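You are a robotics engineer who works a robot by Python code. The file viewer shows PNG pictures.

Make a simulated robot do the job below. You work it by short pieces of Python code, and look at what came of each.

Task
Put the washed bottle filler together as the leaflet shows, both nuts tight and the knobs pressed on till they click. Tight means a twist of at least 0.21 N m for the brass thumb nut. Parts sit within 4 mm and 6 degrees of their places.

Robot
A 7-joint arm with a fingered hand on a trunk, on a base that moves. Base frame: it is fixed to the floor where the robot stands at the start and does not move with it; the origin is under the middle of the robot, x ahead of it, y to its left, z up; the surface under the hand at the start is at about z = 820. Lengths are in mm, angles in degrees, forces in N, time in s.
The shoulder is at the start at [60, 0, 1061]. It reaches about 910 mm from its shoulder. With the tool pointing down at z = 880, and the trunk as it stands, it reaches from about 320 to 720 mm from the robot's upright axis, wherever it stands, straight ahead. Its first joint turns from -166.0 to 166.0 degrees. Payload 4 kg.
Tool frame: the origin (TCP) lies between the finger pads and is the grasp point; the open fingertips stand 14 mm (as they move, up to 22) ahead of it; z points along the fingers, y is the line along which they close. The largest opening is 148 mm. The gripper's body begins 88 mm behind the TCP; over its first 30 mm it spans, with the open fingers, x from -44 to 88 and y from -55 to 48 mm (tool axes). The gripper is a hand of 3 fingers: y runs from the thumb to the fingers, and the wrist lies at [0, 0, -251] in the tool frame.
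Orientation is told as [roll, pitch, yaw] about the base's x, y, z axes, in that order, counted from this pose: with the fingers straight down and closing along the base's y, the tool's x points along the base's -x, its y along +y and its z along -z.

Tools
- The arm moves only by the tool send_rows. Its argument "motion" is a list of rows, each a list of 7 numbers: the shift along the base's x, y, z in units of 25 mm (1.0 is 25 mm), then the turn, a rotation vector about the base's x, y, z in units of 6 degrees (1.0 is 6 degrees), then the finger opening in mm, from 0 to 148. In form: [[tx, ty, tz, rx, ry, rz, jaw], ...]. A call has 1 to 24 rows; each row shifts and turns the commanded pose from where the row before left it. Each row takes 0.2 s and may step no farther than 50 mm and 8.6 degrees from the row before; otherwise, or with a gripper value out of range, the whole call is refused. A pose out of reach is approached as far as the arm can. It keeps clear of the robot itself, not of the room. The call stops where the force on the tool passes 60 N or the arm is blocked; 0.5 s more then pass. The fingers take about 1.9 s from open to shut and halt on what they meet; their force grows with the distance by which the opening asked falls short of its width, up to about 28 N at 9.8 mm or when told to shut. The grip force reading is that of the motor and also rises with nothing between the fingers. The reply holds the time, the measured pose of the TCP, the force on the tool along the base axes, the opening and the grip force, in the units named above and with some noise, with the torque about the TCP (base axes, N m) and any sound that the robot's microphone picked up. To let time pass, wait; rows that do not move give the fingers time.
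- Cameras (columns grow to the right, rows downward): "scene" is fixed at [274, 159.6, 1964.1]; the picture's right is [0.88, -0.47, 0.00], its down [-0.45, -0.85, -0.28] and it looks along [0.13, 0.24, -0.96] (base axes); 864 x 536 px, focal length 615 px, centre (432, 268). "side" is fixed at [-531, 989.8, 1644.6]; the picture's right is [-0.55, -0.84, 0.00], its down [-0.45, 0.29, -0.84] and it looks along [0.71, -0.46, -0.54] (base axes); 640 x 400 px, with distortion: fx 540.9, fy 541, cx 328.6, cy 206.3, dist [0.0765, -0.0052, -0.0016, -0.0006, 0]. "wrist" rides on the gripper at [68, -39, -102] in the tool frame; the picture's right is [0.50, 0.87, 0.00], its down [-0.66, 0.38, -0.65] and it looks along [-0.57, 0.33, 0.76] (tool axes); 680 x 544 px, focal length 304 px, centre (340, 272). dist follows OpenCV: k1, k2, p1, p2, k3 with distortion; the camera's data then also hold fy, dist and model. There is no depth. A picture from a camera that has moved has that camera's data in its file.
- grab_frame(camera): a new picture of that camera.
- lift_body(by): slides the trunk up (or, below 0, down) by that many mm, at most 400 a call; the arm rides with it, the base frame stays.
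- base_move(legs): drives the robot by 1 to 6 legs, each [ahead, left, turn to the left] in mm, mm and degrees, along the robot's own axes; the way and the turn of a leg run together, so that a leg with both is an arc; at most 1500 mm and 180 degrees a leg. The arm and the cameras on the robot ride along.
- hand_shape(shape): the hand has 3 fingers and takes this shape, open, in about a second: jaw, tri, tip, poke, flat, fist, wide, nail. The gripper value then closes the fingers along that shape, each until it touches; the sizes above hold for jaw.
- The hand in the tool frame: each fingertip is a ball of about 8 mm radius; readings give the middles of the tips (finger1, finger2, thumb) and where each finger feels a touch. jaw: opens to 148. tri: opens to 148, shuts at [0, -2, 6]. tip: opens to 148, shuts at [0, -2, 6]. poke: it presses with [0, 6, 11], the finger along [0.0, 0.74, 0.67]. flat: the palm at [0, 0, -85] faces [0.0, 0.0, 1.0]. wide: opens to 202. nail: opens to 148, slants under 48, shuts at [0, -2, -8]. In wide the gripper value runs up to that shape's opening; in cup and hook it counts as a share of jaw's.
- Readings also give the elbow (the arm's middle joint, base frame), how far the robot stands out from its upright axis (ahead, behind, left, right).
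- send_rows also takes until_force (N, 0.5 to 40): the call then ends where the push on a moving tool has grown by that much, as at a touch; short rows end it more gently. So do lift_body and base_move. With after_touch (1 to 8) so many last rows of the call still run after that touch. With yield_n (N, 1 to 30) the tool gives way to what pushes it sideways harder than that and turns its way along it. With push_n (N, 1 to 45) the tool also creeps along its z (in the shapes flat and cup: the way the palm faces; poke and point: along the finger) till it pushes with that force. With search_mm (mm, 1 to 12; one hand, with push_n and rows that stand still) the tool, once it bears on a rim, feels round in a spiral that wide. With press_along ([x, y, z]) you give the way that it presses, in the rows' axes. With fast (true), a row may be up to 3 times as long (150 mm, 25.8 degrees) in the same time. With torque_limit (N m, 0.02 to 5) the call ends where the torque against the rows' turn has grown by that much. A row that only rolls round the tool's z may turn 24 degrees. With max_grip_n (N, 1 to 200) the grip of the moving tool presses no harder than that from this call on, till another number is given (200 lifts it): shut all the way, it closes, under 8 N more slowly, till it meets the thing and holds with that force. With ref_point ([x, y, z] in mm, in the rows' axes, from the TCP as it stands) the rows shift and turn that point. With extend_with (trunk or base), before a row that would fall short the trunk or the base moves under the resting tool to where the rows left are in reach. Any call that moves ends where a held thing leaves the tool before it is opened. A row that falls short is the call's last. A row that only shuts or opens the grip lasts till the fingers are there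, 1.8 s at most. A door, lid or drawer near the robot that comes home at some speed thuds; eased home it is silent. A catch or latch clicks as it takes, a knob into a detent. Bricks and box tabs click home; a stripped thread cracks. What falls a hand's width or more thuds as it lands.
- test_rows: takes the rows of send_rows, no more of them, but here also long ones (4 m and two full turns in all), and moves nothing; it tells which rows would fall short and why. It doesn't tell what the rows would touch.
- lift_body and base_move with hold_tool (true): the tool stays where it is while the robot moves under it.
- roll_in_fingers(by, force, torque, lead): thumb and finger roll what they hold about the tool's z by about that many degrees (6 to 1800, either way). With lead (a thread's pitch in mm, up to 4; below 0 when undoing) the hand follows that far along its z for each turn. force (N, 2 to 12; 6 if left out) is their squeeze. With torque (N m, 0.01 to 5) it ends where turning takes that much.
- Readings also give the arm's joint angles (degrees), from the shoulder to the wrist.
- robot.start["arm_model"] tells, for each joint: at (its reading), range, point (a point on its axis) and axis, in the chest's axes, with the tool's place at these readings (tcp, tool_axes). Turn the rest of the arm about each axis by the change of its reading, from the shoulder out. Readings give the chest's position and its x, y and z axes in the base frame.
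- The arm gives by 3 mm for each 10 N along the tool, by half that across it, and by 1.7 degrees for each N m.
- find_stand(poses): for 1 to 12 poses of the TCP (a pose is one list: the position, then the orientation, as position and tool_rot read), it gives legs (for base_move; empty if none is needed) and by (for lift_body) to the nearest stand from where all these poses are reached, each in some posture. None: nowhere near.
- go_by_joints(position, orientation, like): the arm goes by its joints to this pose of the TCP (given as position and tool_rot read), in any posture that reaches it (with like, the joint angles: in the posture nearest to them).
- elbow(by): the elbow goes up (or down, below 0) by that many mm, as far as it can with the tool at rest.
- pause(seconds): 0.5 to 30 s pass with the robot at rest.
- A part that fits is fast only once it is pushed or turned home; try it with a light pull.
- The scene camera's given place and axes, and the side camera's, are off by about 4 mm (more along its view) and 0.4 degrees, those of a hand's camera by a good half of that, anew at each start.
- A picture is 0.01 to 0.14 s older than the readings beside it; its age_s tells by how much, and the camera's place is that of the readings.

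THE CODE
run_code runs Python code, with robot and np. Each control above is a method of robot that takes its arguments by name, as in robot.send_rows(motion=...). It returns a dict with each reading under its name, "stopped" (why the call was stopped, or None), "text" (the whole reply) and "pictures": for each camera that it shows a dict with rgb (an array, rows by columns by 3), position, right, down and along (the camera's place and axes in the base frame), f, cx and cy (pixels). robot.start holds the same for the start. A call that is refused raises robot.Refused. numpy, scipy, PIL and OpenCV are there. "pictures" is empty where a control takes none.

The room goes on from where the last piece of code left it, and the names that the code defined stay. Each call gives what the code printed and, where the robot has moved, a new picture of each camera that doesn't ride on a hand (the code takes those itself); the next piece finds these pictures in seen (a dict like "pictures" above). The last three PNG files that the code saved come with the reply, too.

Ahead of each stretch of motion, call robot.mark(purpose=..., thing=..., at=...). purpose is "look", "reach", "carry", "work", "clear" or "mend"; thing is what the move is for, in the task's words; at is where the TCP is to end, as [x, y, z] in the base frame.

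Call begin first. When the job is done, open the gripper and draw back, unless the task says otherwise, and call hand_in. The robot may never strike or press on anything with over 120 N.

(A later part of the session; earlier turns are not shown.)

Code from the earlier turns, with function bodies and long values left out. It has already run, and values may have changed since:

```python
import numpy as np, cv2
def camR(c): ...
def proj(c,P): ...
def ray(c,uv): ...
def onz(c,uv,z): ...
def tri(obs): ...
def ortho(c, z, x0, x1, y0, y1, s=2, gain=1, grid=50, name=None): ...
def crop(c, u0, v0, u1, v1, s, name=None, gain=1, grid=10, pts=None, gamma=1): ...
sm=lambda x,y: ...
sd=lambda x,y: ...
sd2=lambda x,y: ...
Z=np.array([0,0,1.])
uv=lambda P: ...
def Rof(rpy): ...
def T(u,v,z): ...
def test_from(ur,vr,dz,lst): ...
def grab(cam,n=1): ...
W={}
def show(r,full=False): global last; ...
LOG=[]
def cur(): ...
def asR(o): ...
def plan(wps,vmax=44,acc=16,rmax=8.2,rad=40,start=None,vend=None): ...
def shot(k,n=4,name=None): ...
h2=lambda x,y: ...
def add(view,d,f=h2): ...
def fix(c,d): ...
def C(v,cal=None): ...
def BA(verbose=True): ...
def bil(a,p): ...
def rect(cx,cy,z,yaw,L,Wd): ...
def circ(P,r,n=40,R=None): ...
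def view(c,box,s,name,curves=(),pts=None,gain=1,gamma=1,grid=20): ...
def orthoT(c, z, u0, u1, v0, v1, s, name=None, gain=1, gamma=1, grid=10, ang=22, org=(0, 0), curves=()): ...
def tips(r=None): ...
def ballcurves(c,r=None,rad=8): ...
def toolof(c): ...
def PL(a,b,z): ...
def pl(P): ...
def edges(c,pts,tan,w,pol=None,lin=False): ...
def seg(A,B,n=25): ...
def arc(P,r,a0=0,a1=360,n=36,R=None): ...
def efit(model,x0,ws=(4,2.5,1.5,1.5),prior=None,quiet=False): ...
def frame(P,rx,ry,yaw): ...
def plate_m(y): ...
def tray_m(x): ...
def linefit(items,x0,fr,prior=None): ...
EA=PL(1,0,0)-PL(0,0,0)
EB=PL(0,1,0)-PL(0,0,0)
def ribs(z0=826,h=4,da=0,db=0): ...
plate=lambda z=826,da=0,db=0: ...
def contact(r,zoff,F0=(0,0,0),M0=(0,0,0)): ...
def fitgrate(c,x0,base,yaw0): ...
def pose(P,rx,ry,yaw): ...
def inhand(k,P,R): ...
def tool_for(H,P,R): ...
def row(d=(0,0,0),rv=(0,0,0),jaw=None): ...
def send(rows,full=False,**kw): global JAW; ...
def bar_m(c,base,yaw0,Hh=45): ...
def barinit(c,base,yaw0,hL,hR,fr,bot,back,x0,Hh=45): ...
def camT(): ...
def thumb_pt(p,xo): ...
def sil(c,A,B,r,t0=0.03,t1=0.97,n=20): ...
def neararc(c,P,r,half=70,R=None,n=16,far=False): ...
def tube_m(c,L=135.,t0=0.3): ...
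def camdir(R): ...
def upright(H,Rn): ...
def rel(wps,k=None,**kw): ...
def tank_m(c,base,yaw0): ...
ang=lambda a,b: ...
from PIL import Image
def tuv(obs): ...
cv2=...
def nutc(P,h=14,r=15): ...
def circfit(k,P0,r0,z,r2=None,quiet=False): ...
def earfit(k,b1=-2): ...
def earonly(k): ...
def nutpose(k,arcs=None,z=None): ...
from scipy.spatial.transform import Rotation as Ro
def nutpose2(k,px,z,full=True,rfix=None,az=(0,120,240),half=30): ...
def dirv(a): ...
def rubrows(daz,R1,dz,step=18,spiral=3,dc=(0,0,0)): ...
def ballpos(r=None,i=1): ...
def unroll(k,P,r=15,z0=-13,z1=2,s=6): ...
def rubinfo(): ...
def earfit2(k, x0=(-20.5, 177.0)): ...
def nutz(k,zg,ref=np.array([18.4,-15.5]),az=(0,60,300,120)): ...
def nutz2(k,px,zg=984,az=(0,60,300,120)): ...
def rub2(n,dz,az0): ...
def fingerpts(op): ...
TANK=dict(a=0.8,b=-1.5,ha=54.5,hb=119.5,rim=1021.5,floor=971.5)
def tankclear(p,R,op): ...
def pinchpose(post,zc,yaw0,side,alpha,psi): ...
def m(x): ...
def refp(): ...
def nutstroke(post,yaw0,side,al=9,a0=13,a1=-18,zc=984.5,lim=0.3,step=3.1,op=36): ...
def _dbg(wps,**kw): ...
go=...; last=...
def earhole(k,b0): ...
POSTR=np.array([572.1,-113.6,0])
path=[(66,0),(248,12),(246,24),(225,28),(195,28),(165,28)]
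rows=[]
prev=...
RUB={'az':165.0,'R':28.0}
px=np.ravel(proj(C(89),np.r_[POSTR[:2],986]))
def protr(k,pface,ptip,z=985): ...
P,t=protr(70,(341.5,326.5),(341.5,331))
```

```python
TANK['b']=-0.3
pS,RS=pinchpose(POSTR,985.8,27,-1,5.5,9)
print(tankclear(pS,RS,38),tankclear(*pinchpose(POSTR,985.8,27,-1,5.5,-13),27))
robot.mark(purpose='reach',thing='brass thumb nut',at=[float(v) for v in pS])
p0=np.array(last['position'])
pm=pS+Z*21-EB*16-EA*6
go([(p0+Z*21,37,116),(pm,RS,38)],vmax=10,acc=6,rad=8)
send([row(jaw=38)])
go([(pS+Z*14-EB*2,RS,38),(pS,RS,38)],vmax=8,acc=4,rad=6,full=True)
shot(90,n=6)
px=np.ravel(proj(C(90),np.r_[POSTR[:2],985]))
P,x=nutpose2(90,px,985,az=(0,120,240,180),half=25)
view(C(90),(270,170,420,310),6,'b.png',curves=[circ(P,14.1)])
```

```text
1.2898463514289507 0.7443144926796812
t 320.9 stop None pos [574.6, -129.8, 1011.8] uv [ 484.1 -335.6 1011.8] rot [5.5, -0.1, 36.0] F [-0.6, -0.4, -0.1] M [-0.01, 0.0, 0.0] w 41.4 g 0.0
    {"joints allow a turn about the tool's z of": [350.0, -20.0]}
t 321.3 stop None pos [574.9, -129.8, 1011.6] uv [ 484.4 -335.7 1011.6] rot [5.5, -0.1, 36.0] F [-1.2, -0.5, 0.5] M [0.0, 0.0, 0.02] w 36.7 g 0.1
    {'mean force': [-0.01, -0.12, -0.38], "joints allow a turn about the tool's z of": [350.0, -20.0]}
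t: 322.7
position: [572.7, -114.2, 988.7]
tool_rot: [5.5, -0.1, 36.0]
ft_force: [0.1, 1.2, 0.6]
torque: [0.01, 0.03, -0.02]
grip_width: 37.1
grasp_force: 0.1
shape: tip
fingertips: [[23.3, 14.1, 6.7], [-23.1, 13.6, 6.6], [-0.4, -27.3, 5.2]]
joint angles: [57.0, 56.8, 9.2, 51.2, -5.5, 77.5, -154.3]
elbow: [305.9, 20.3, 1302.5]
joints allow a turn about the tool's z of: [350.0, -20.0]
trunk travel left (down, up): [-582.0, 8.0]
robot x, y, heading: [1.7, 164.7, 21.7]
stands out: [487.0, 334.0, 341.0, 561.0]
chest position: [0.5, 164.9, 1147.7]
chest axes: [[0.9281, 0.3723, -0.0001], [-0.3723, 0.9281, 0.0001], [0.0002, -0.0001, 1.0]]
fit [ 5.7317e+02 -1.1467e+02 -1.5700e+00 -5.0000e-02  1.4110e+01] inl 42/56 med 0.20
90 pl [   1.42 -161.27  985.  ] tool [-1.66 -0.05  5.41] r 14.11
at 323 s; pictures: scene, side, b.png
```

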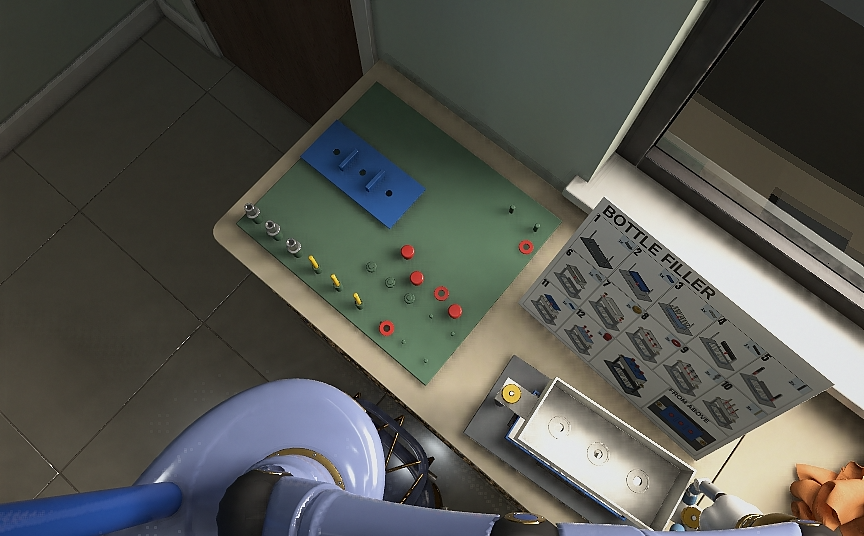

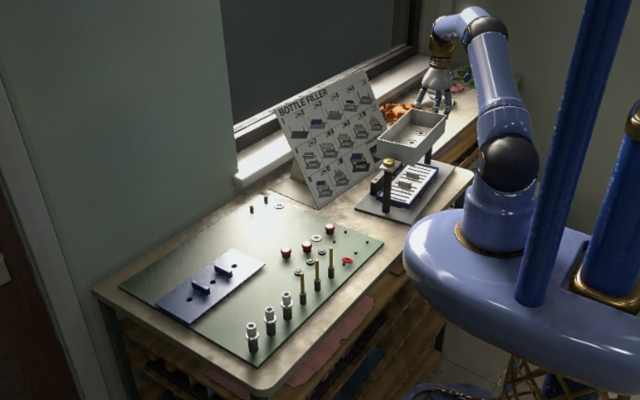

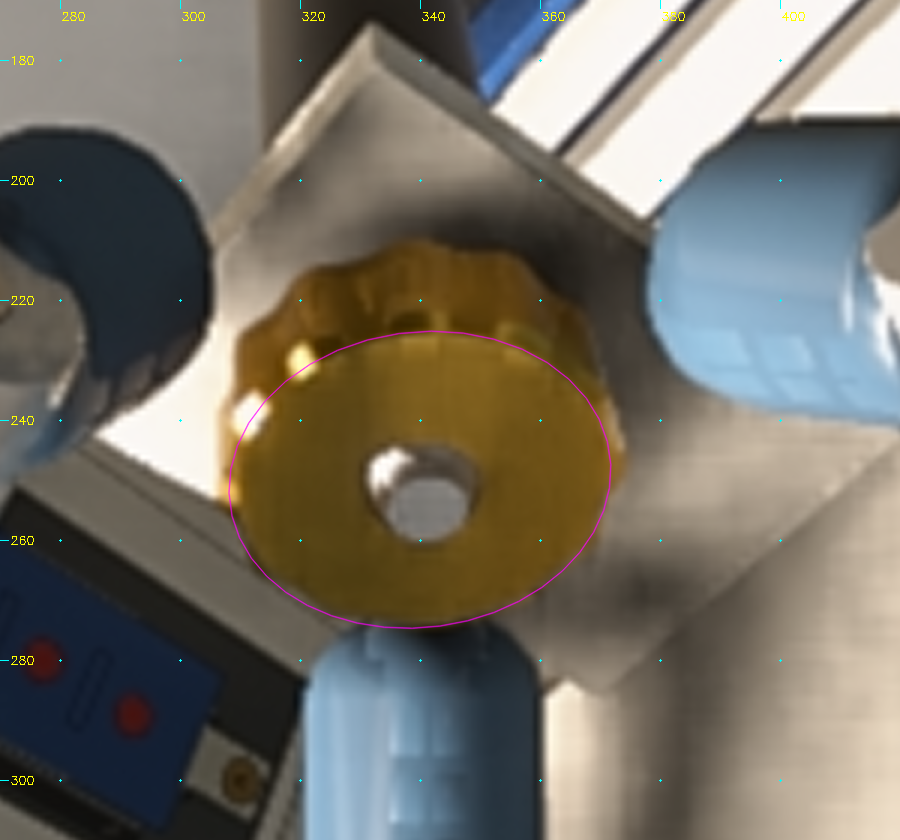

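```python
robot.mark(purpose='work',thing='brass thumb nut',at=[float(v) for v in pS])
def squeeze_turn(ang=22,n=7,lim=0.36):
    send([row(jaw=12)])
    ok=all(t is not None and t[2]<8.5 and np.hypot(t[0],t[1])<19 for t in last['touch'])
    if not ok: print('grip not clean'); return False
    send([row(rv=(0,0,-ang/n))]*n+[row()],torque_limit=lim,ref_point=refp()); return True
squeeze_turn()
shot(91,n=6); view(C(91),(270,170,420,310),6,'b.png')
```

```text
t 324.5 stop None pos [572.5, -115.4, 988.4] uv [ 487.6 -321.5  988.4] rot [5.6, -0.1, 35.9] F [2.0, -1.6, -2.3] M [0.02, -0.03, -0.09] w 28.2 g 27.9
    {'mean force': [0.44, -0.07, -0.31], 'touch': [[12.1, 9.1, 4.5], [-14.4, 8.6, 5.1], [-1.2, -14.0, 4.6]], "joints allow a turn about the tool's z of": [350.0, -20.0]}
t 326.6 stop None pos [572.3, -115.0, 988.9] uv [ 487.5 -321.   988.9] rot [5.4, 0.0, 14.2] F [1.0, -0.3, -4.4] M [-0.05, -0.03, 0.21] w 28.0 g 28.5
    {'touch': [[12.7, 5.9, 3.8], [-12.1, 10.3, 5.5], [0.3, -14.5, 3.2]], "joints allow a turn about the tool's z of": [330.0, -40.0]}
at 327 s; pictures: scene, side, b.png
```

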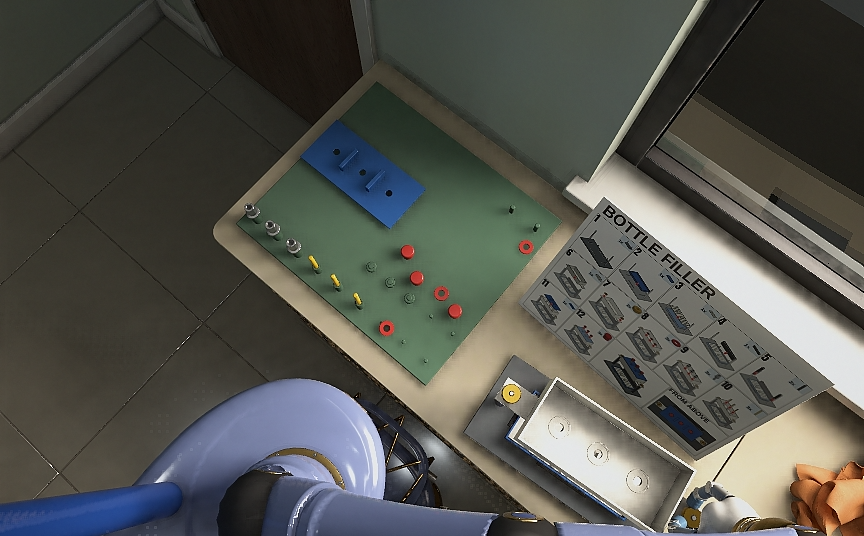

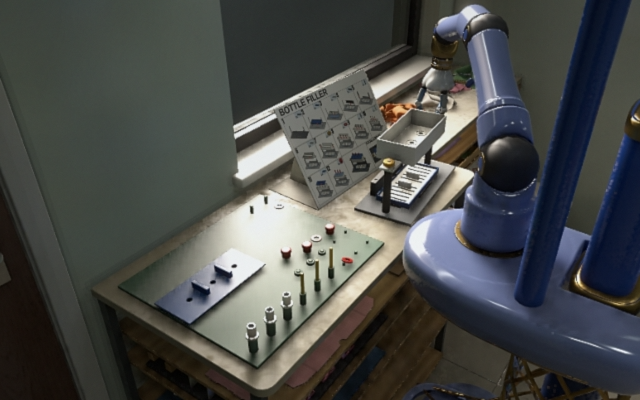

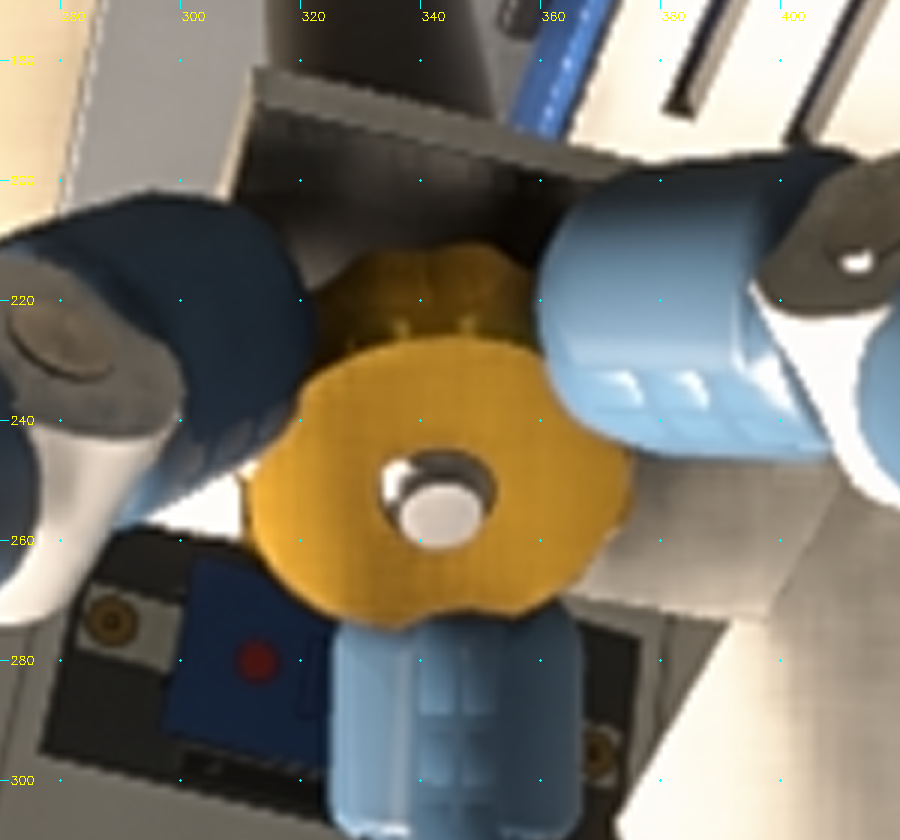

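```python
def regrip(ang=22):
    send([row(rv=(0,0,5),jaw=22),row(jaw=38)],ref_point=refp())
    if last.get('touch'): print('still touching'); return False
    send([row(rv=(0,0,(ang-5)/3))]*3,ref_point=refp()); return True
for i in range(3):
    if not regrip(): break
    if not squeeze_turn(lim=0.42): break
    if last['stopped'] or last['torque'][2]>0.32: break
shot(92,n=6); view(C(92),(270,170,420,310),6,'b.png')
```

```text
t 328.7 stop None pos [571.5, -114.4, 990.7] uv [ 487.  -320.2  990.7] rot [5.5, -0.2, 19.0] F [0.5, -0.6, -0.4] M [0.0, -0.03, 0.02] w 37.4 g 0.1
    {"joints allow a turn about the tool's z of": [330.0, -40.0]}
t 329.7 stop None pos [572.3, -115.0, 989.9] uv [ 487.5 -321.   989.9] rot [5.6, 0.0, 36.2] F [0.2, 0.8, -0.2] M [-0.03, -0.01, -0.02] w 37.4 g 0.0
    {"joints allow a turn about the tool's z of": [350.0, -20.0]}
t 330.8 stop None pos [573.1, -115.0, 988.6] uv [ 488.3 -321.3  988.6] rot [5.6, -0.1, 36.2] F [0.7, 2.3, -0.1] M [0.0, -0.04, 0.03] w 29.0 g 22.3
    {'mean force': [0.41, 0.75, 0.32], 'touch': [[12.1, 6.2, 4.0], [-14.4, 7.8, 5.7], [0.3, -14.1, 4.7]], "joints allow a turn about the tool's z of": [350.0, -20.0]}
t 332.7 stop None pos [572.2, -115.2, 988.6] uv [ 487.4 -321.2  988.6] rot [5.4, -0.1, 14.4] F [-0.6, 1.4, 0.0] M [-0.01, -0.06, 0.3] w 29.6 g 28.0
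    {'touch': [[12.5, 5.6, 3.3], [-12.7, 10.4, 5.0], [-1.4, -14.0, 3.9]], "joints allow a turn about the tool's z of": [330.0, -40.0]}
t 334.2 stop None pos [572.5, -114.4, 990.8] uv [ 488.  -320.5  990.8] rot [5.4, 0.0, 19.1] F [-0.6, 0.2, 0.7] M [-0.01, -0.04, 0.02] w 37.6 g 0.0
    {"joints allow a turn about the tool's z of": [330.0, -40.0]}
t 335.2 stop None pos [572.2, -115.0, 991.2] uv [ 487.5 -321.   991.2] rot [5.6, 0.0, 36.1] F [-1.1, -0.3, 0.1] M [0.02, 0.01, 0.02] w 38.1 g 0.1
    {"joints allow a turn about the tool's z of": [350.0, -20.0]}
t 337.0 stop None pos [571.3, -115.2, 990.1] uv [ 486.5 -320.8  990.1] rot [5.5, 0.0, 35.9] F [2.3, 1.6, -1.0] M [0.01, -0.01, 0.03] w 29.7 g 20.9
    {'mean force': [0.73, 0.39, 0.16], 'touch': [[11.9, 6.0, 3.9], [-13.4, 7.6, 3.9], [0.0, -14.6, 4.3]], "joints allow a turn about the tool's z of": [350.0, -20.0]}
t 339.0 stop None pos [570.8, -115.9, 990.1] uv [ 485.8 -321.3  990.1] rot [5.4, 0.0, 14.4] F [-4.4, 2.8, -0.6] M [-0.05, -0.04, 0.3] w 28.0 g 27.6
    {'touch': [[11.9, 4.0, 3.6], [-12.9, 11.2, 4.2], [-1.6, -13.9, 3.6]], "joints allow a turn about the tool's z of": [330.0, -40.0]}
t 341.1 stop None pos [572.8, -115.1, 992.2] uv [ 488.  -321.3  992.2] rot [5.7, -0.3, 19.1] F [0.3, -0.4, -0.2] M [0.04, -0.01, 0.01] w 36.6 g 0.0
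    {"joints allow a turn about the tool's z of": [330.0, -40.0]}
t 342.1 stop None pos [572.8, -115.6, 992.7] uv [ 487.8 -321.8  992.7] rot [5.7, -0.3, 36.1] F [0.6, 0.0, 0.5] M [0.0, -0.03, 0.02] w 39.0 g 0.0
    {"joints allow a turn about the tool's z of": [350.0, -20.0]}
t 343.3 stop None pos [572.3, -115.5, 990.3] uv [ 487.4 -321.5  990.3] rot [5.6, -0.2, 36.0] F [-0.6, 2.1, 0.0] M [0.04, -0.03, -0.01] w 29.2 g 19.6
    {'mean force': [0.14, 0.68, 0.12], 'touch': [[11.8, 6.2, 3.9], [-14.4, 7.6, 5.2], [-0.4, -13.8, 5.3]], "joints allow a turn about the tool's z of": [350.0, -20.0]}
t 345.4 stop None pos [571.9, -114.6, 990.3] uv [ 487.3 -320.5  990.3] rot [5.5, -0.2, 14.6] F [-1.9, 3.0, 0.6] M [-0.01, -0.02, 0.19] w 29.0 g 27.9
    {'touch': [[12.4, 4.0, 3.5], [-13.4, 10.8, 4.8], [-1.0, -13.9, 4.6]], "joints allow a turn about the tool's z of": [330.0, -40.0]}
at 345 s; pictures: scene, side, b.png
```

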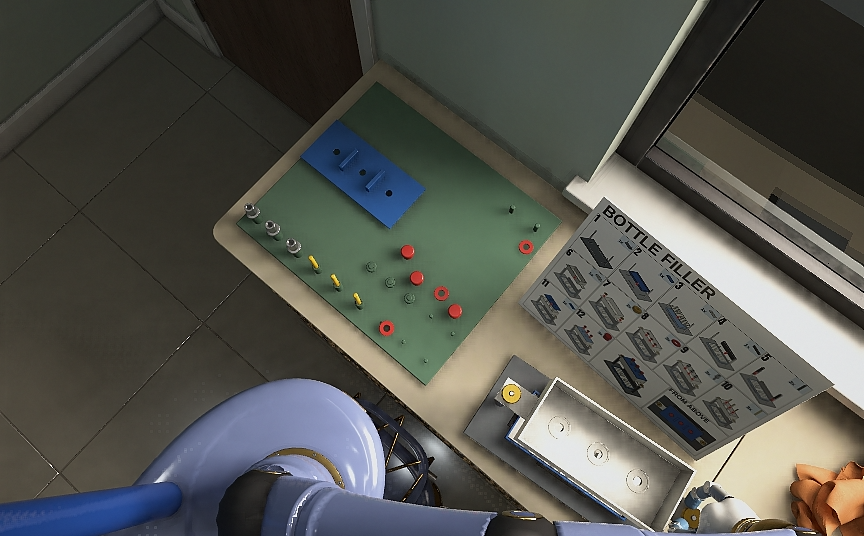

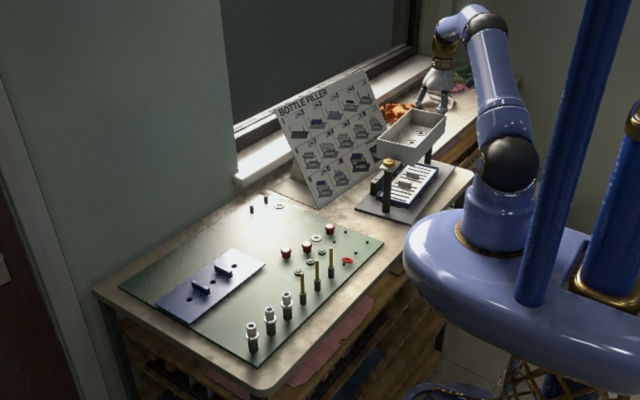

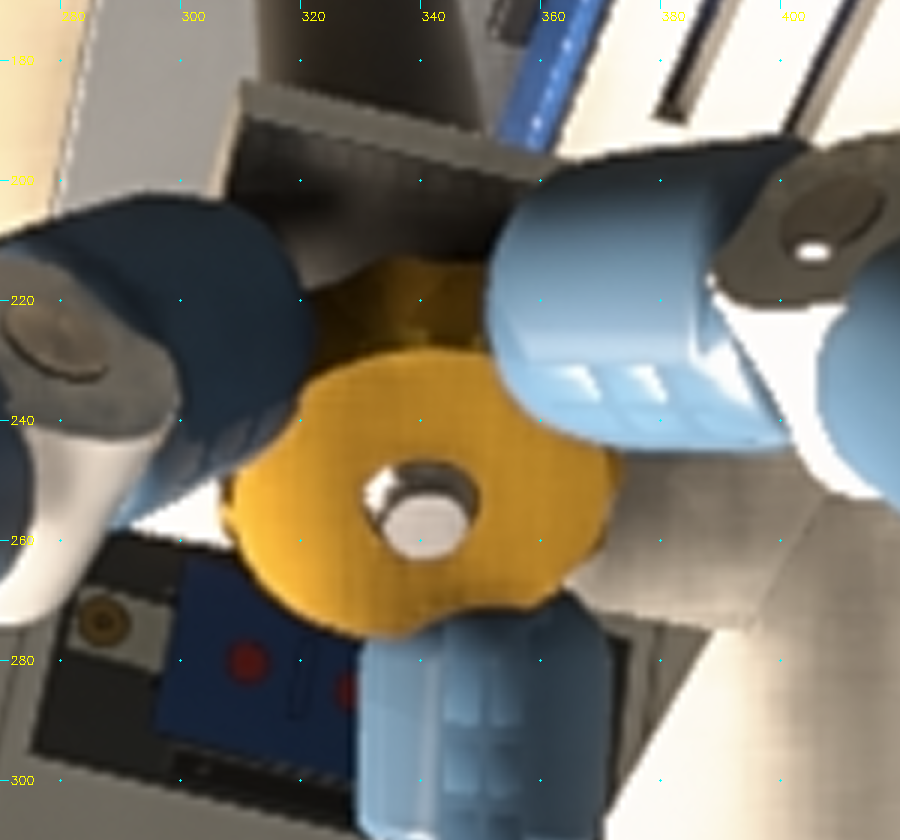

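```python
def unroll2(k,P,A0=160,r=15,z0=-13,z1=2):
    c=C(k); A=np.arange(A0,A0+140,0.2); Zs=np.arange(z1,z0,-0.05)
    AA,ZZ=np.meshgrid(np.radians(A),Zs)
    Q=np.stack([P[0]+r*np.cos(AA),P[1]+r*np.sin(AA),P[2]+ZZ],-1).reshape(-1,3)
    q=proj(c,Q).reshape(len(Zs),len(A),2).astype('float32')
    im=cv2.remap(W[k]['f32'].astype('float32'),q[...,0],q[...,1],cv2.INTER_CUBIC)
    im=(255*(np.clip(im,0,255)/255)**0.6).astype('uint8').copy()
    for a in range(A0,A0+140,10): cv2.putText(im,str(a),(int((a-A0)/0.2),12),0,0.35,(0,255,255),1)
    cv2.putText(im,str(k),(5,40),0,0.7,(255,0,255),2); return im
r=robot.pause(seconds=0.5); show(r); print(r['fingertips'])
ims=[]
for k,px in ((90,(340,249.7)),(91,(343,251.2)),(92,(340.3,253.3))):
    P=onz(C(k),px,985); ims.append(unroll2(k,P))
Image.fromarray(np.vstack(ims)).save('a.png')
print([l for t in LOG[-16:] for l in t.split('\n') if 'heard' in l])
```

```text
t 345.9 stop None pos [571.7, -114.6, 990.3] uv [ 487.1 -320.4  990.3] rot [5.5, -0.2, 14.7] F [-2.3, 3.5, 0.6] M [-0.05, -0.07, 0.31] w 29.4 g 27.8
    {'mean force': [-2.51, 2.99, 0.07], 'touch': [[11.1, 3.3, 3.2], [-13.0, 11.2, 4.7], [-0.9, -14.2, 4.1]]}
[[16.2, 4.7, 3.8], [-16.3, 13.9, 4.9], [0.2, -18.9, 4.0]]
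[]
at 346 s; pictures: scene, side, a.png
```

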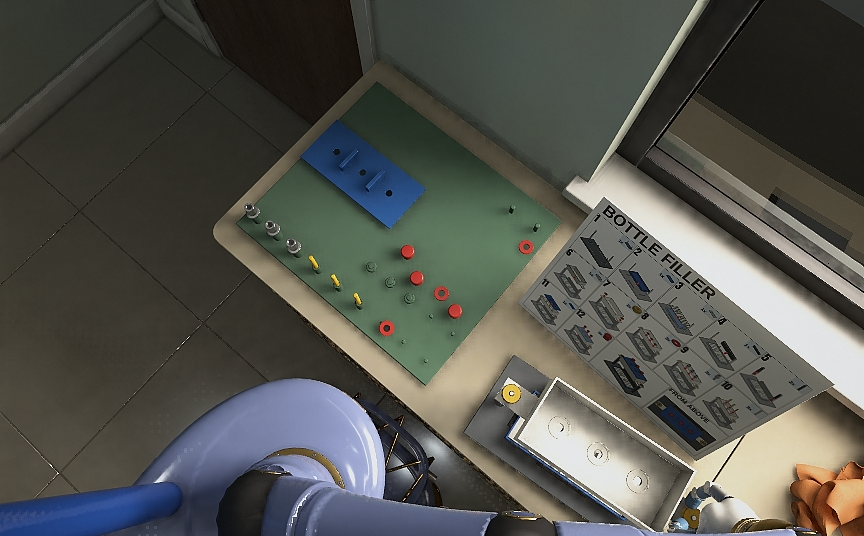

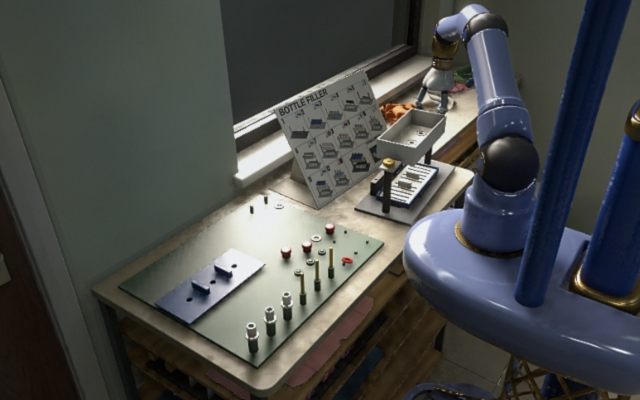

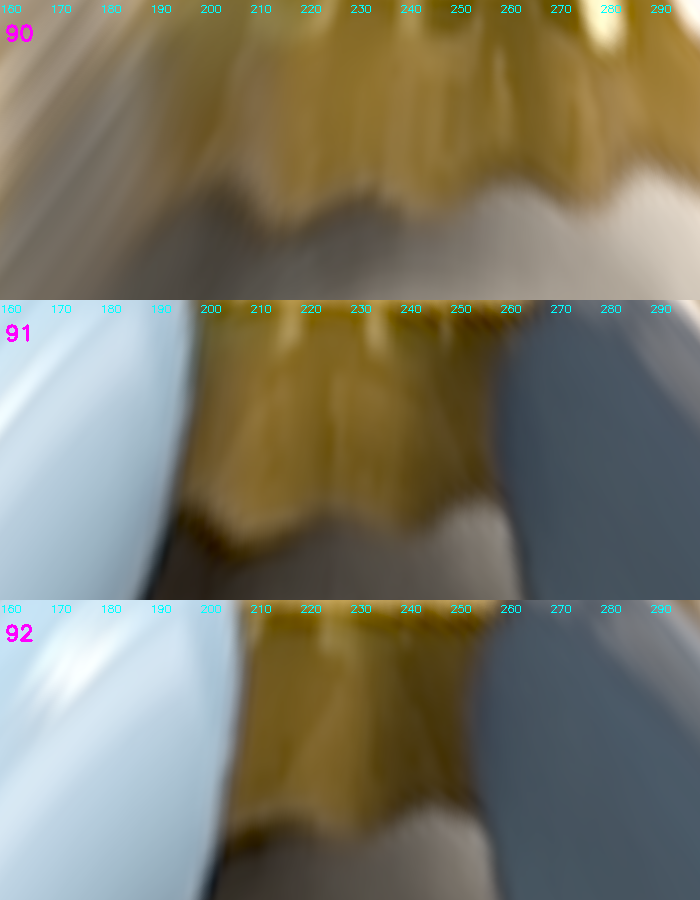

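```python
send([row(rv=(0,0,-2))]*2+[row(),row()],ref_point=refp()); print(last['fingertips'])
shot(93,n=4)
robot.mark(purpose='clear',thing='brass thumb nut',at=[572.0,-118.0,1030.0])
send([row(rv=(0,0,5),jaw=18),row(rv=(0,0,5),jaw=26),row(jaw=38)],ref_point=refp())
shot(94,n=4)
ims=[ims[-1]]
for k in (93,94):
    px=np.ravel(proj(C(k),np.r_[POSTR[:2],985])); P,x=nutpose2(k,px,985,az=(0,120,240),half=22); ims.append(unroll2(k,P))
Image.fromarray(np.vstack(ims)).save('a.png')
```

```text
t 346.8 stop None pos [570.4, -114.8, 988.0] uv [ 485.9 -320.1  988. ] rot [5.5, -0.1, 10.6] F [-3.9, 0.4, -0.6] M [-0.04, -0.02, 0.41] w 29.6 g 28.2
    {'mean force': [-4.33, 0.82, 0.28], 'touch': [[11.4, 5.4, 3.9], [-14.5, 10.3, 4.9], [-1.0, -13.5, 4.3]], "joints allow a turn about the tool's z of": [330.0, -50.0]}
[[15.3, 5.5, 3.8], [-17.1, 12.7, 5.4], [0.3, -18.3, 3.0]]
t 348.7 stop None pos [571.9, -116.2, 991.1] uv [ 486.7 -322.   991.1] rot [5.4, -0.1, 20.2] F [-0.6, -0.5, -0.5] M [-0.01, -0.03, -0.02] w 35.8 g 0.1
    {'touch': [[11.2, 8.8, 3.8], None, None], "joints allow a turn about the tool's z of": [330.0, -40.0]}
fit [ 571.54 -114.03   -0.7     1.06   14.13] inl 33/42 med 0.11
93 pl [ 2.7000e-01 -1.5996e+02  9.8500e+02] tool [-2.62  0.33  3.89] r 14.13
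fit [ 571.63 -113.87   -0.78    0.95   14.23] inl 33/42 med 0.18
94 pl [ 4.1000e-01 -1.5986e+02  9.8500e+02] tool [-1.59  0.65  6.46] r 14.23
at 349 s; pictures: scene, side, a.png
```

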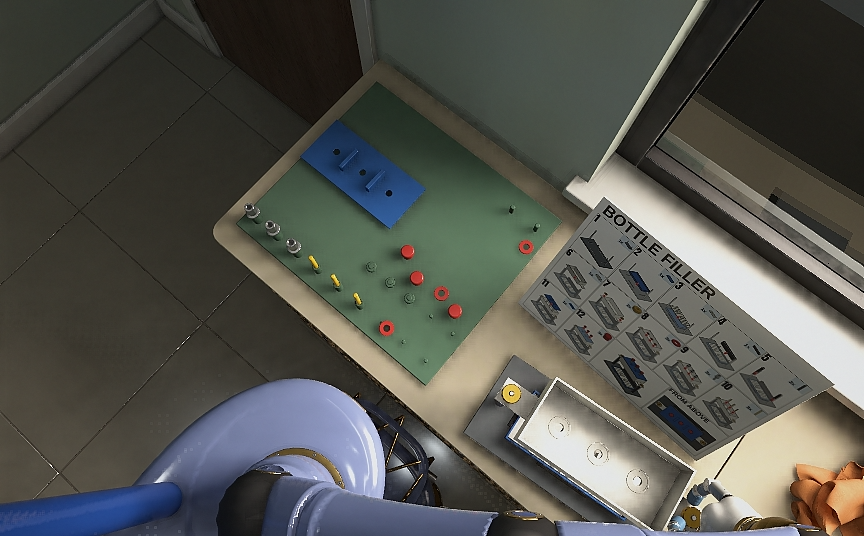

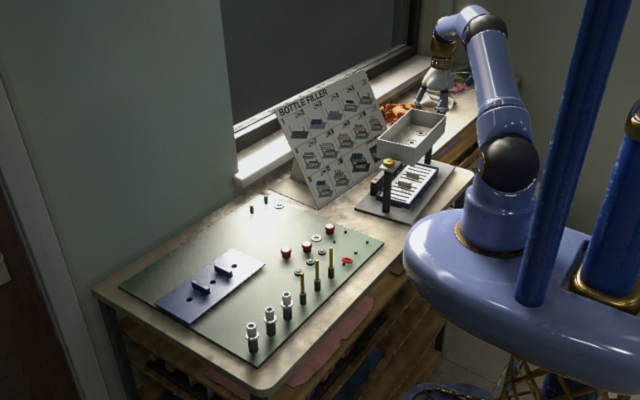

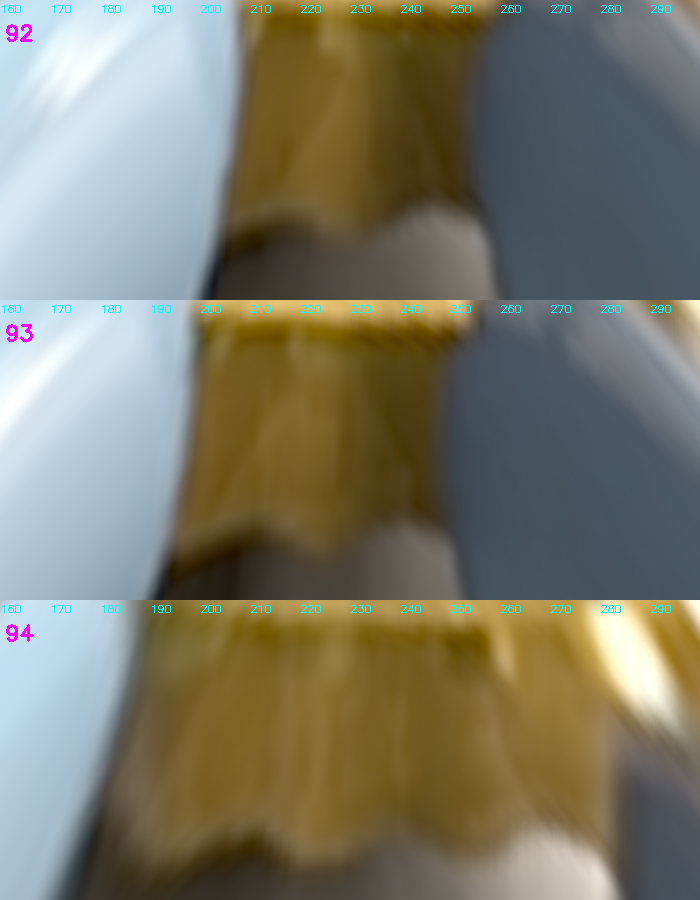

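```python
p0=np.array(last['position'])
go([(p0+Z*25,23,38),(p0+Z*62+EB*10,27,60)],vmax=24,acc=9,rad=15)
S2=T(543.2,208.4,827)
robot.mark(purpose='reach',thing='red seal',at=[float(S2[0]),float(S2[1]),840.0])
r=robot.hand_shape(shape='nail'); show(r); JAW=r['grip_width']; print(r['fingertips'])
go([(T(500,20,1055),38,60),(T(543.2,208.4,950),48.5,38),(T(543.2,208.4,872),48.5,38)],full=True)
shot(95,n=8,name='a.png')
d5=grab('side',8); crop(C(d5),270,160,370,260,10,'b.png')
```

```text
t 350.2 stop None pos [567.7, -105.7, 1053.4] uv [ 486.8 -310.7 1053.4] rot [0.1, -0.1, 27.1] F [-0.5, 1.0, -0.2] M [0.0, -0.02, 0.02] w 58.9 g 0.0
    {"joints allow a turn about the tool's z of": [340.0, -30.0]}
t 351.1 stop None pos [567.6, -105.4, 1053.5] uv [ 486.8 -310.4 1053.5] rot [0.1, -0.2, 27.0] F [-0.5, 0.7, 0.1] M [-0.02, 0.0, 0.02] w 142.8 g 0.0
[[70.7, 40.2, 7.2], [-69.8, 40.5, 6.7], [-0.2, -80.5, 5.7]]
t: 354.9
position: [423.7, 397.1, 872.0]
tool_rot: [-0.1, 0.3, 48.4]
ft_force: [-0.1, 0.3, -0.1]
torque: [0.03, -0.05, -0.01]
grip_width: 38.7
grasp_force: 0.1
shape: nail
fingertips: [[22.7, 13.7, -7.4], [-24.1, 13.7, -7.8], [0.5, -27.0, -8.0]]
joint angles: [5.1, 39.6, 15.7, 112.8, -20.1, 30.4, -91.9]
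elbow: [284.5, 265.3, 1384.5]
joints allow a turn about the tool's z of: [330.0, -120.0]
trunk travel left (down, up): [-583.0, 7.0]
robot x, y, heading: [1.7, 164.7, 21.7]
stands out: [538.0, 334.0, 341.0, 327.0]
chest position: [0.7, 163.4, 1146.8]
chest axes: [[0.9281, 0.3723, 0.0], [-0.3723, 0.9281, -0.0001], [0.0, 0.0001, 1.0]]
at 355 s; pictures: scene, side, a.png, b.png
```

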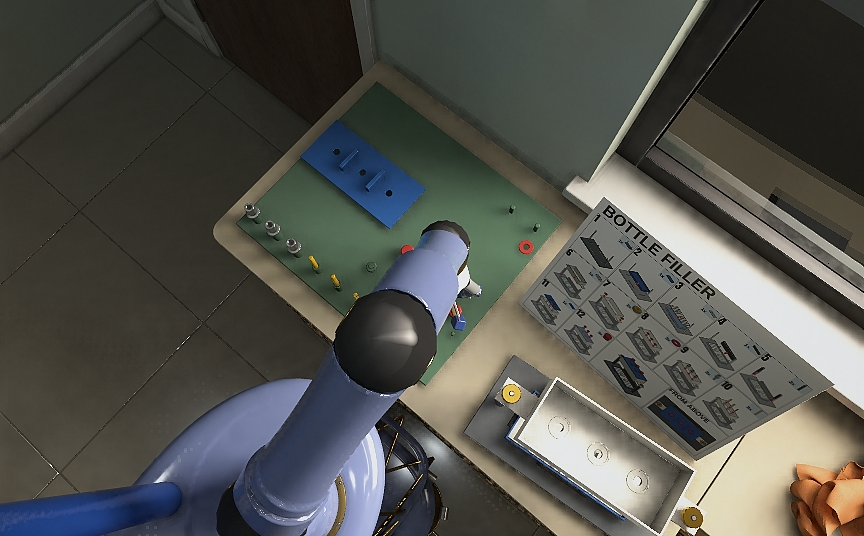

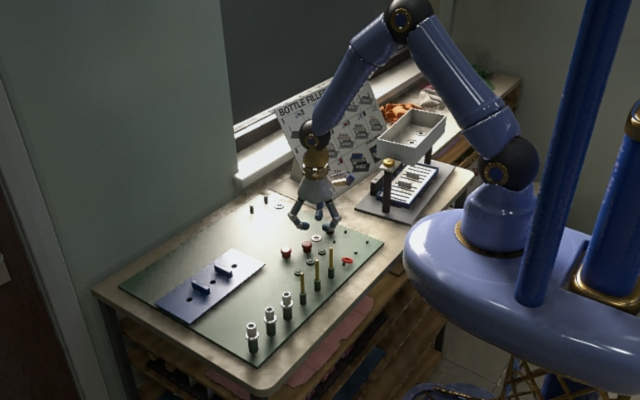

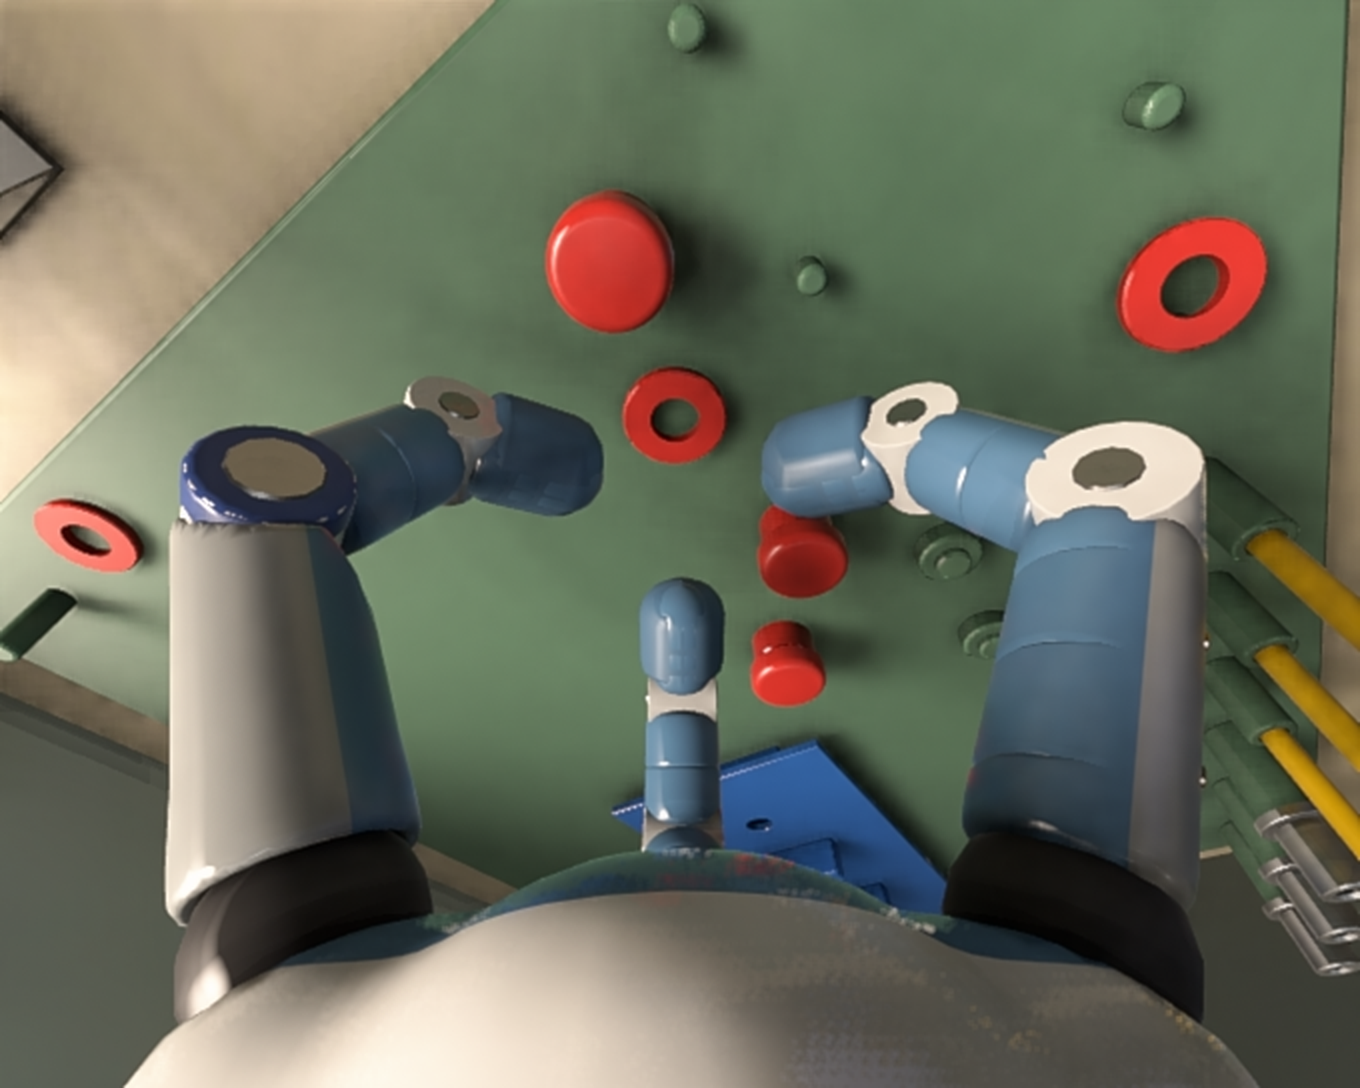

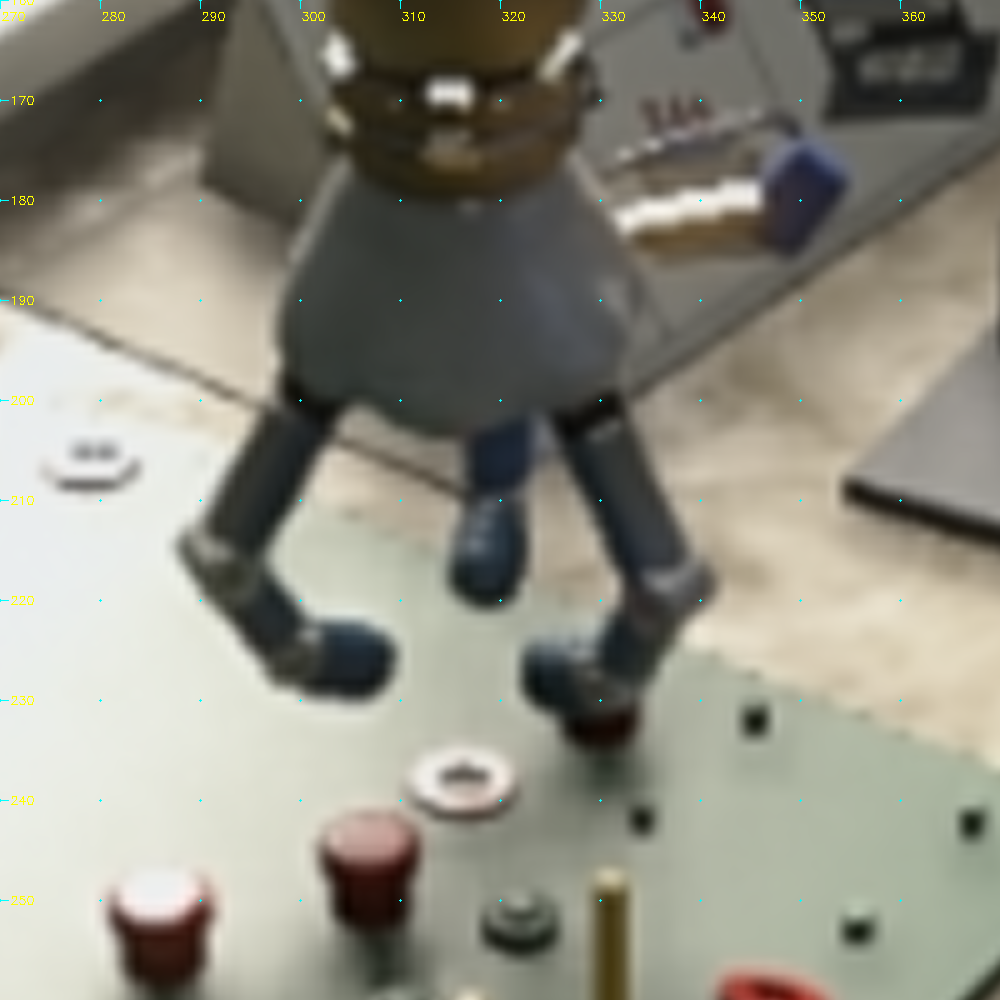

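```python
c=C(95)
def ringfit(k,px,z,ro=14,ri=6.4,tilt=False,quiet=False):
    c=C(k); P0=onz(c,px,z); p,Rt=toolof(W[k]); cd=np.array(c['position'])-P0; a0=np.degrees(np.arctan2(cd[1],cd[0]))
    def m(x):
        P=np.array([x[0],x[1],z]); R=Ro.from_rotvec(np.radians([x[4],x[5],0])).as_matrix() if tilt else None
        return [(c,arc(P,x[2],a0+80,a0+280,30,R=R)),(c,arc(P,x[3],a0-90,a0+90,16,R=R))]
    x=efit(m,[P0[0],P0[1],ro,ri]+([0,0] if tilt else []),quiet=quiet); return np.array([x[0],x[1],z]),x
print(tuv([(c,h2(674,419)),(C(d5),(316.3,237.6))]))
Ps,x=ringfit(95,h2(674,419),827.5); print(uv(Ps))
view(c,(305,178,370,240),14,'a.png',curves=[circ(Ps,x[2]),circ(Ps,x[3]),circ(Ps-3*Z,x[2]),circ(Ps-3*Z,x[3])])
c=C(47); P47,x=ringfit(47,h2(589,741),827.5)
view(c,(270,350,320,387),20,'b.png',curves=[circ(P47,x[2]),circ(P47-3*Z,x[2])])
crop(C(81),65,25,185,145,8,'c.png')
```

```text
(array([543.9, 208.4, 828.7]), [array([ 0.6, -0.8]), array([-0.2, -0.1])])
fit [426.69 398.63  13.66   6.56] inl 43/46 med 0.09
[545.  209.8 827.5]
fit [426.26 395.15  13.48   6.57] inl 46/46 med 0.12
at 355 s; pictures: a.png, b.png, c.png
```

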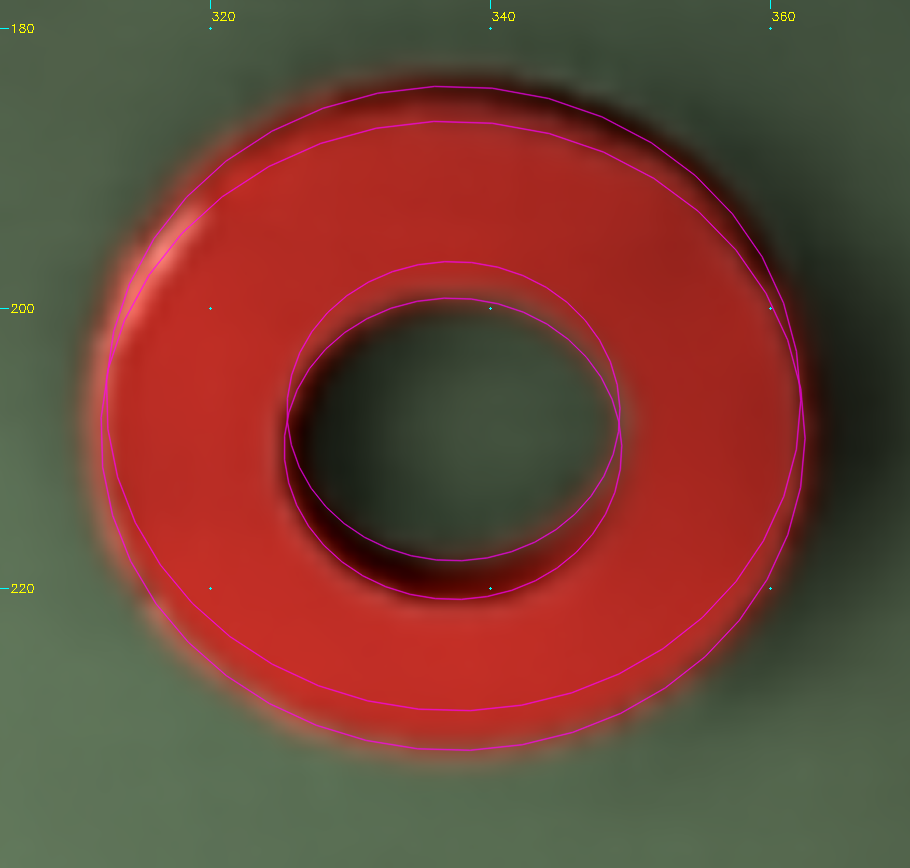

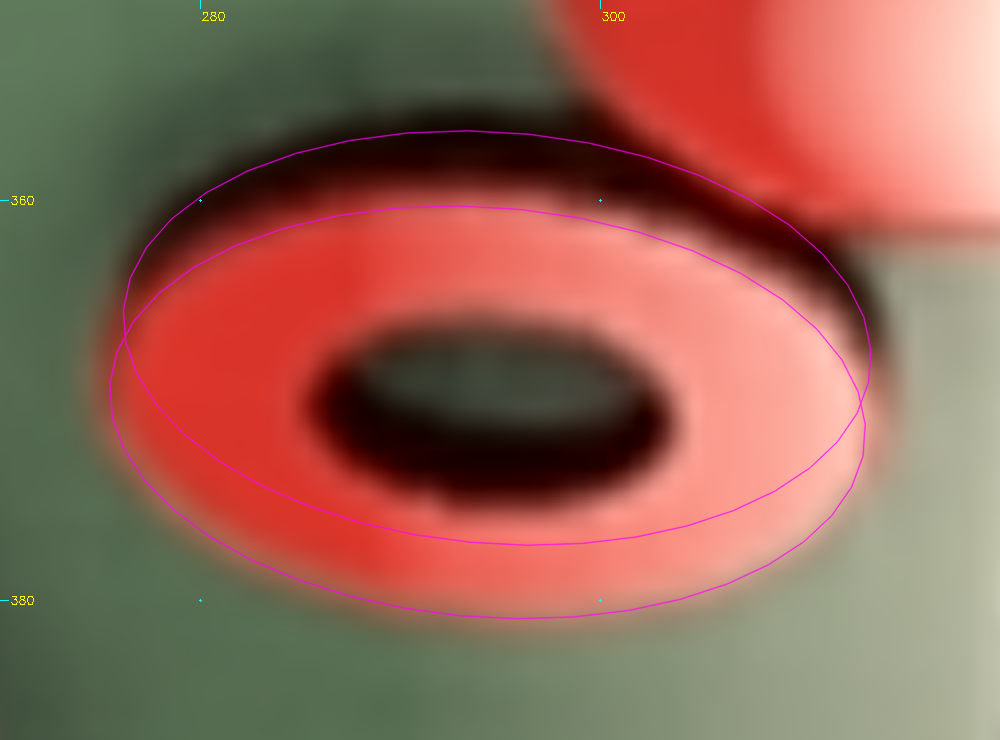

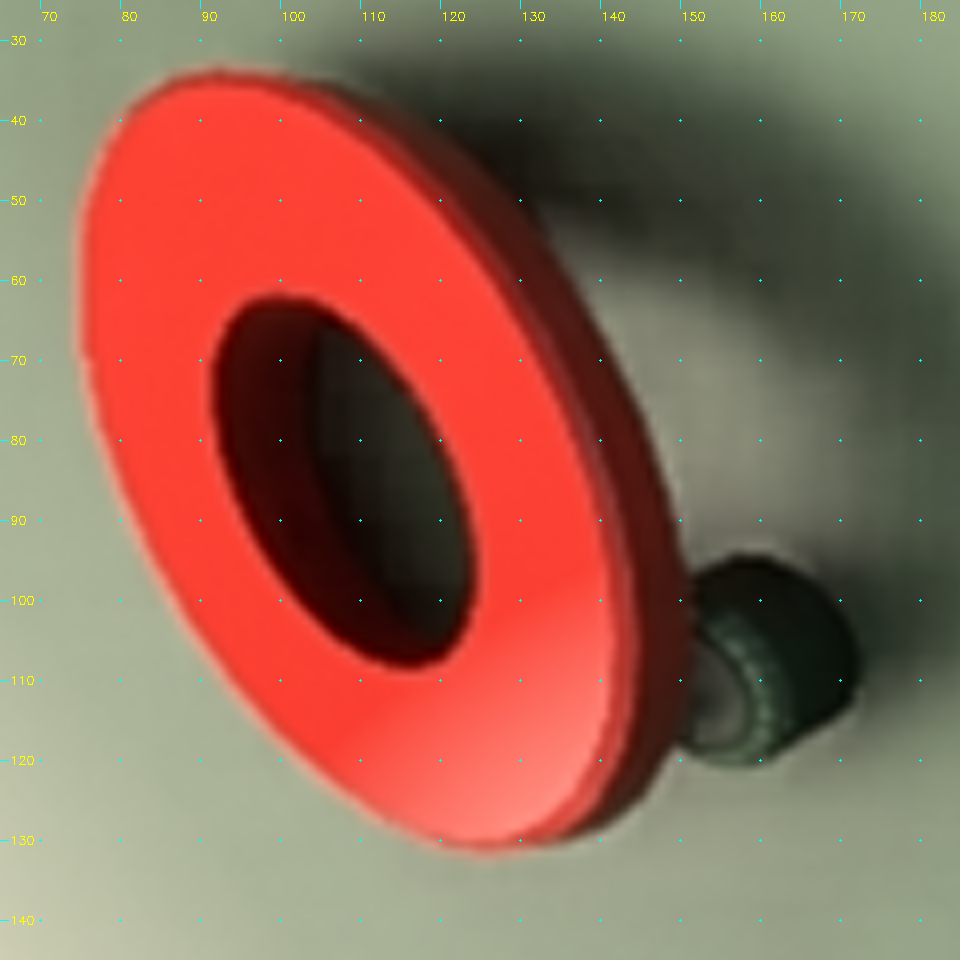

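```python
r=robot.hand_shape(shape='tip'); show(r); JAW=r['grip_width']
send([row(jaw=37)])
shot(96,n=6)
Ps,x=ringfit(96,h2(674,419),828.2); print(uv(Ps))
tgt=Ps-Rof([0,0,48.5])@np.array([-0.6,0.55,0]); tgt[2]=847
rel([(tgt,48.5,37)],96,vmax=10,acc=6)
send([row((0,0,-1.5))]*7,until_force=1.5,full=True)
shot(97,n=6); view(C(97),(270,160,420,300),6,'b.png')
Ps,x=ringfit(97,(341,235),828.2); p,Rt=toolof(W[97]); print(Rt.T@(Ps-p))
```

```text
t 355.8 stop None pos [423.9, 396.9, 872.2] uv [541.7 209.2 872.2] rot [-0.1, 0.3, 48.4] F [-0.3, 0.6, -0.6] M [0.02, 0.02, 0.01] w 142.0 g 0.1
t 358.6 stop None pos [423.9, 396.9, 872.2] uv [541.7 209.2 872.2] rot [-0.1, 0.3, 48.4] F [-0.5, -0.3, 0.5] M [0.0, -0.01, 0.04] w 37.8 g 0.1
    {'mean force': [-0.07, -0.04, -0.09], "joints allow a turn about the tool's z of": [330.0, -120.0]}
fit [426.55 398.01  13.74   6.42] inl 40/46 med 0.09
[544.6 209.2 828.2]
t 359.8 stop None pos [427.9, 397.4, 845.6] uv [545.6 208.2 845.6] rot [-0.1, 0.4, 48.4] F [-0.1, 0.6, -0.3] M [0.01, 0.03, 0.02] w 37.8 g 0.1
    {"joints allow a turn about the tool's z of": [330.0, -120.0]}
t: 361.2
position: [428.4, 396.3, 843.6]
tool_rot: [-0.1, 0.2, 48.4]
ft_force: [0.6, -0.6, 1.3]
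torque: [0.02, -0.01, -0.02]
grip_width: 38.0
grasp_force: 0.0
shape: tip
fingertips: [[23.5, 13.2, 5.5], [-23.0, 12.9, 6.1], [0.1, -25.8, 6.0]]
touch: [-, [-22.0, 12.4, 15.2], -]
joint angles: [3.9, 43.8, 14.1, 111.4, -21.6, 27.4, -90.9]
elbow: [299.7, 273.5, 1367.2]
joints allow a turn about the tool's z of: [330.0, -120.0]
trunk travel left (down, up): [-583.0, 7.0]
robot x, y, heading: [1.7, 164.7, 21.7]
stands out: [541.0, 334.0, 341.0, 327.0]
chest position: [0.7, 163.3, 1146.8]
chest axes: [[0.9281, 0.3722, 0.0], [-0.3722, 0.9281, 0.0], [0.0, 0.0, 1.0]]
stopped in row 4: the force on the tool changed by as much as was asked; the commanded pose now lies on the row's line, as far along as the tool got
fit [427.73 397.27  13.65   6.37] inl 41/46 med 0.16
[ 0.74730432  0.92248676 14.84668528]
at 361 s; pictures: scene, side, b.png
```

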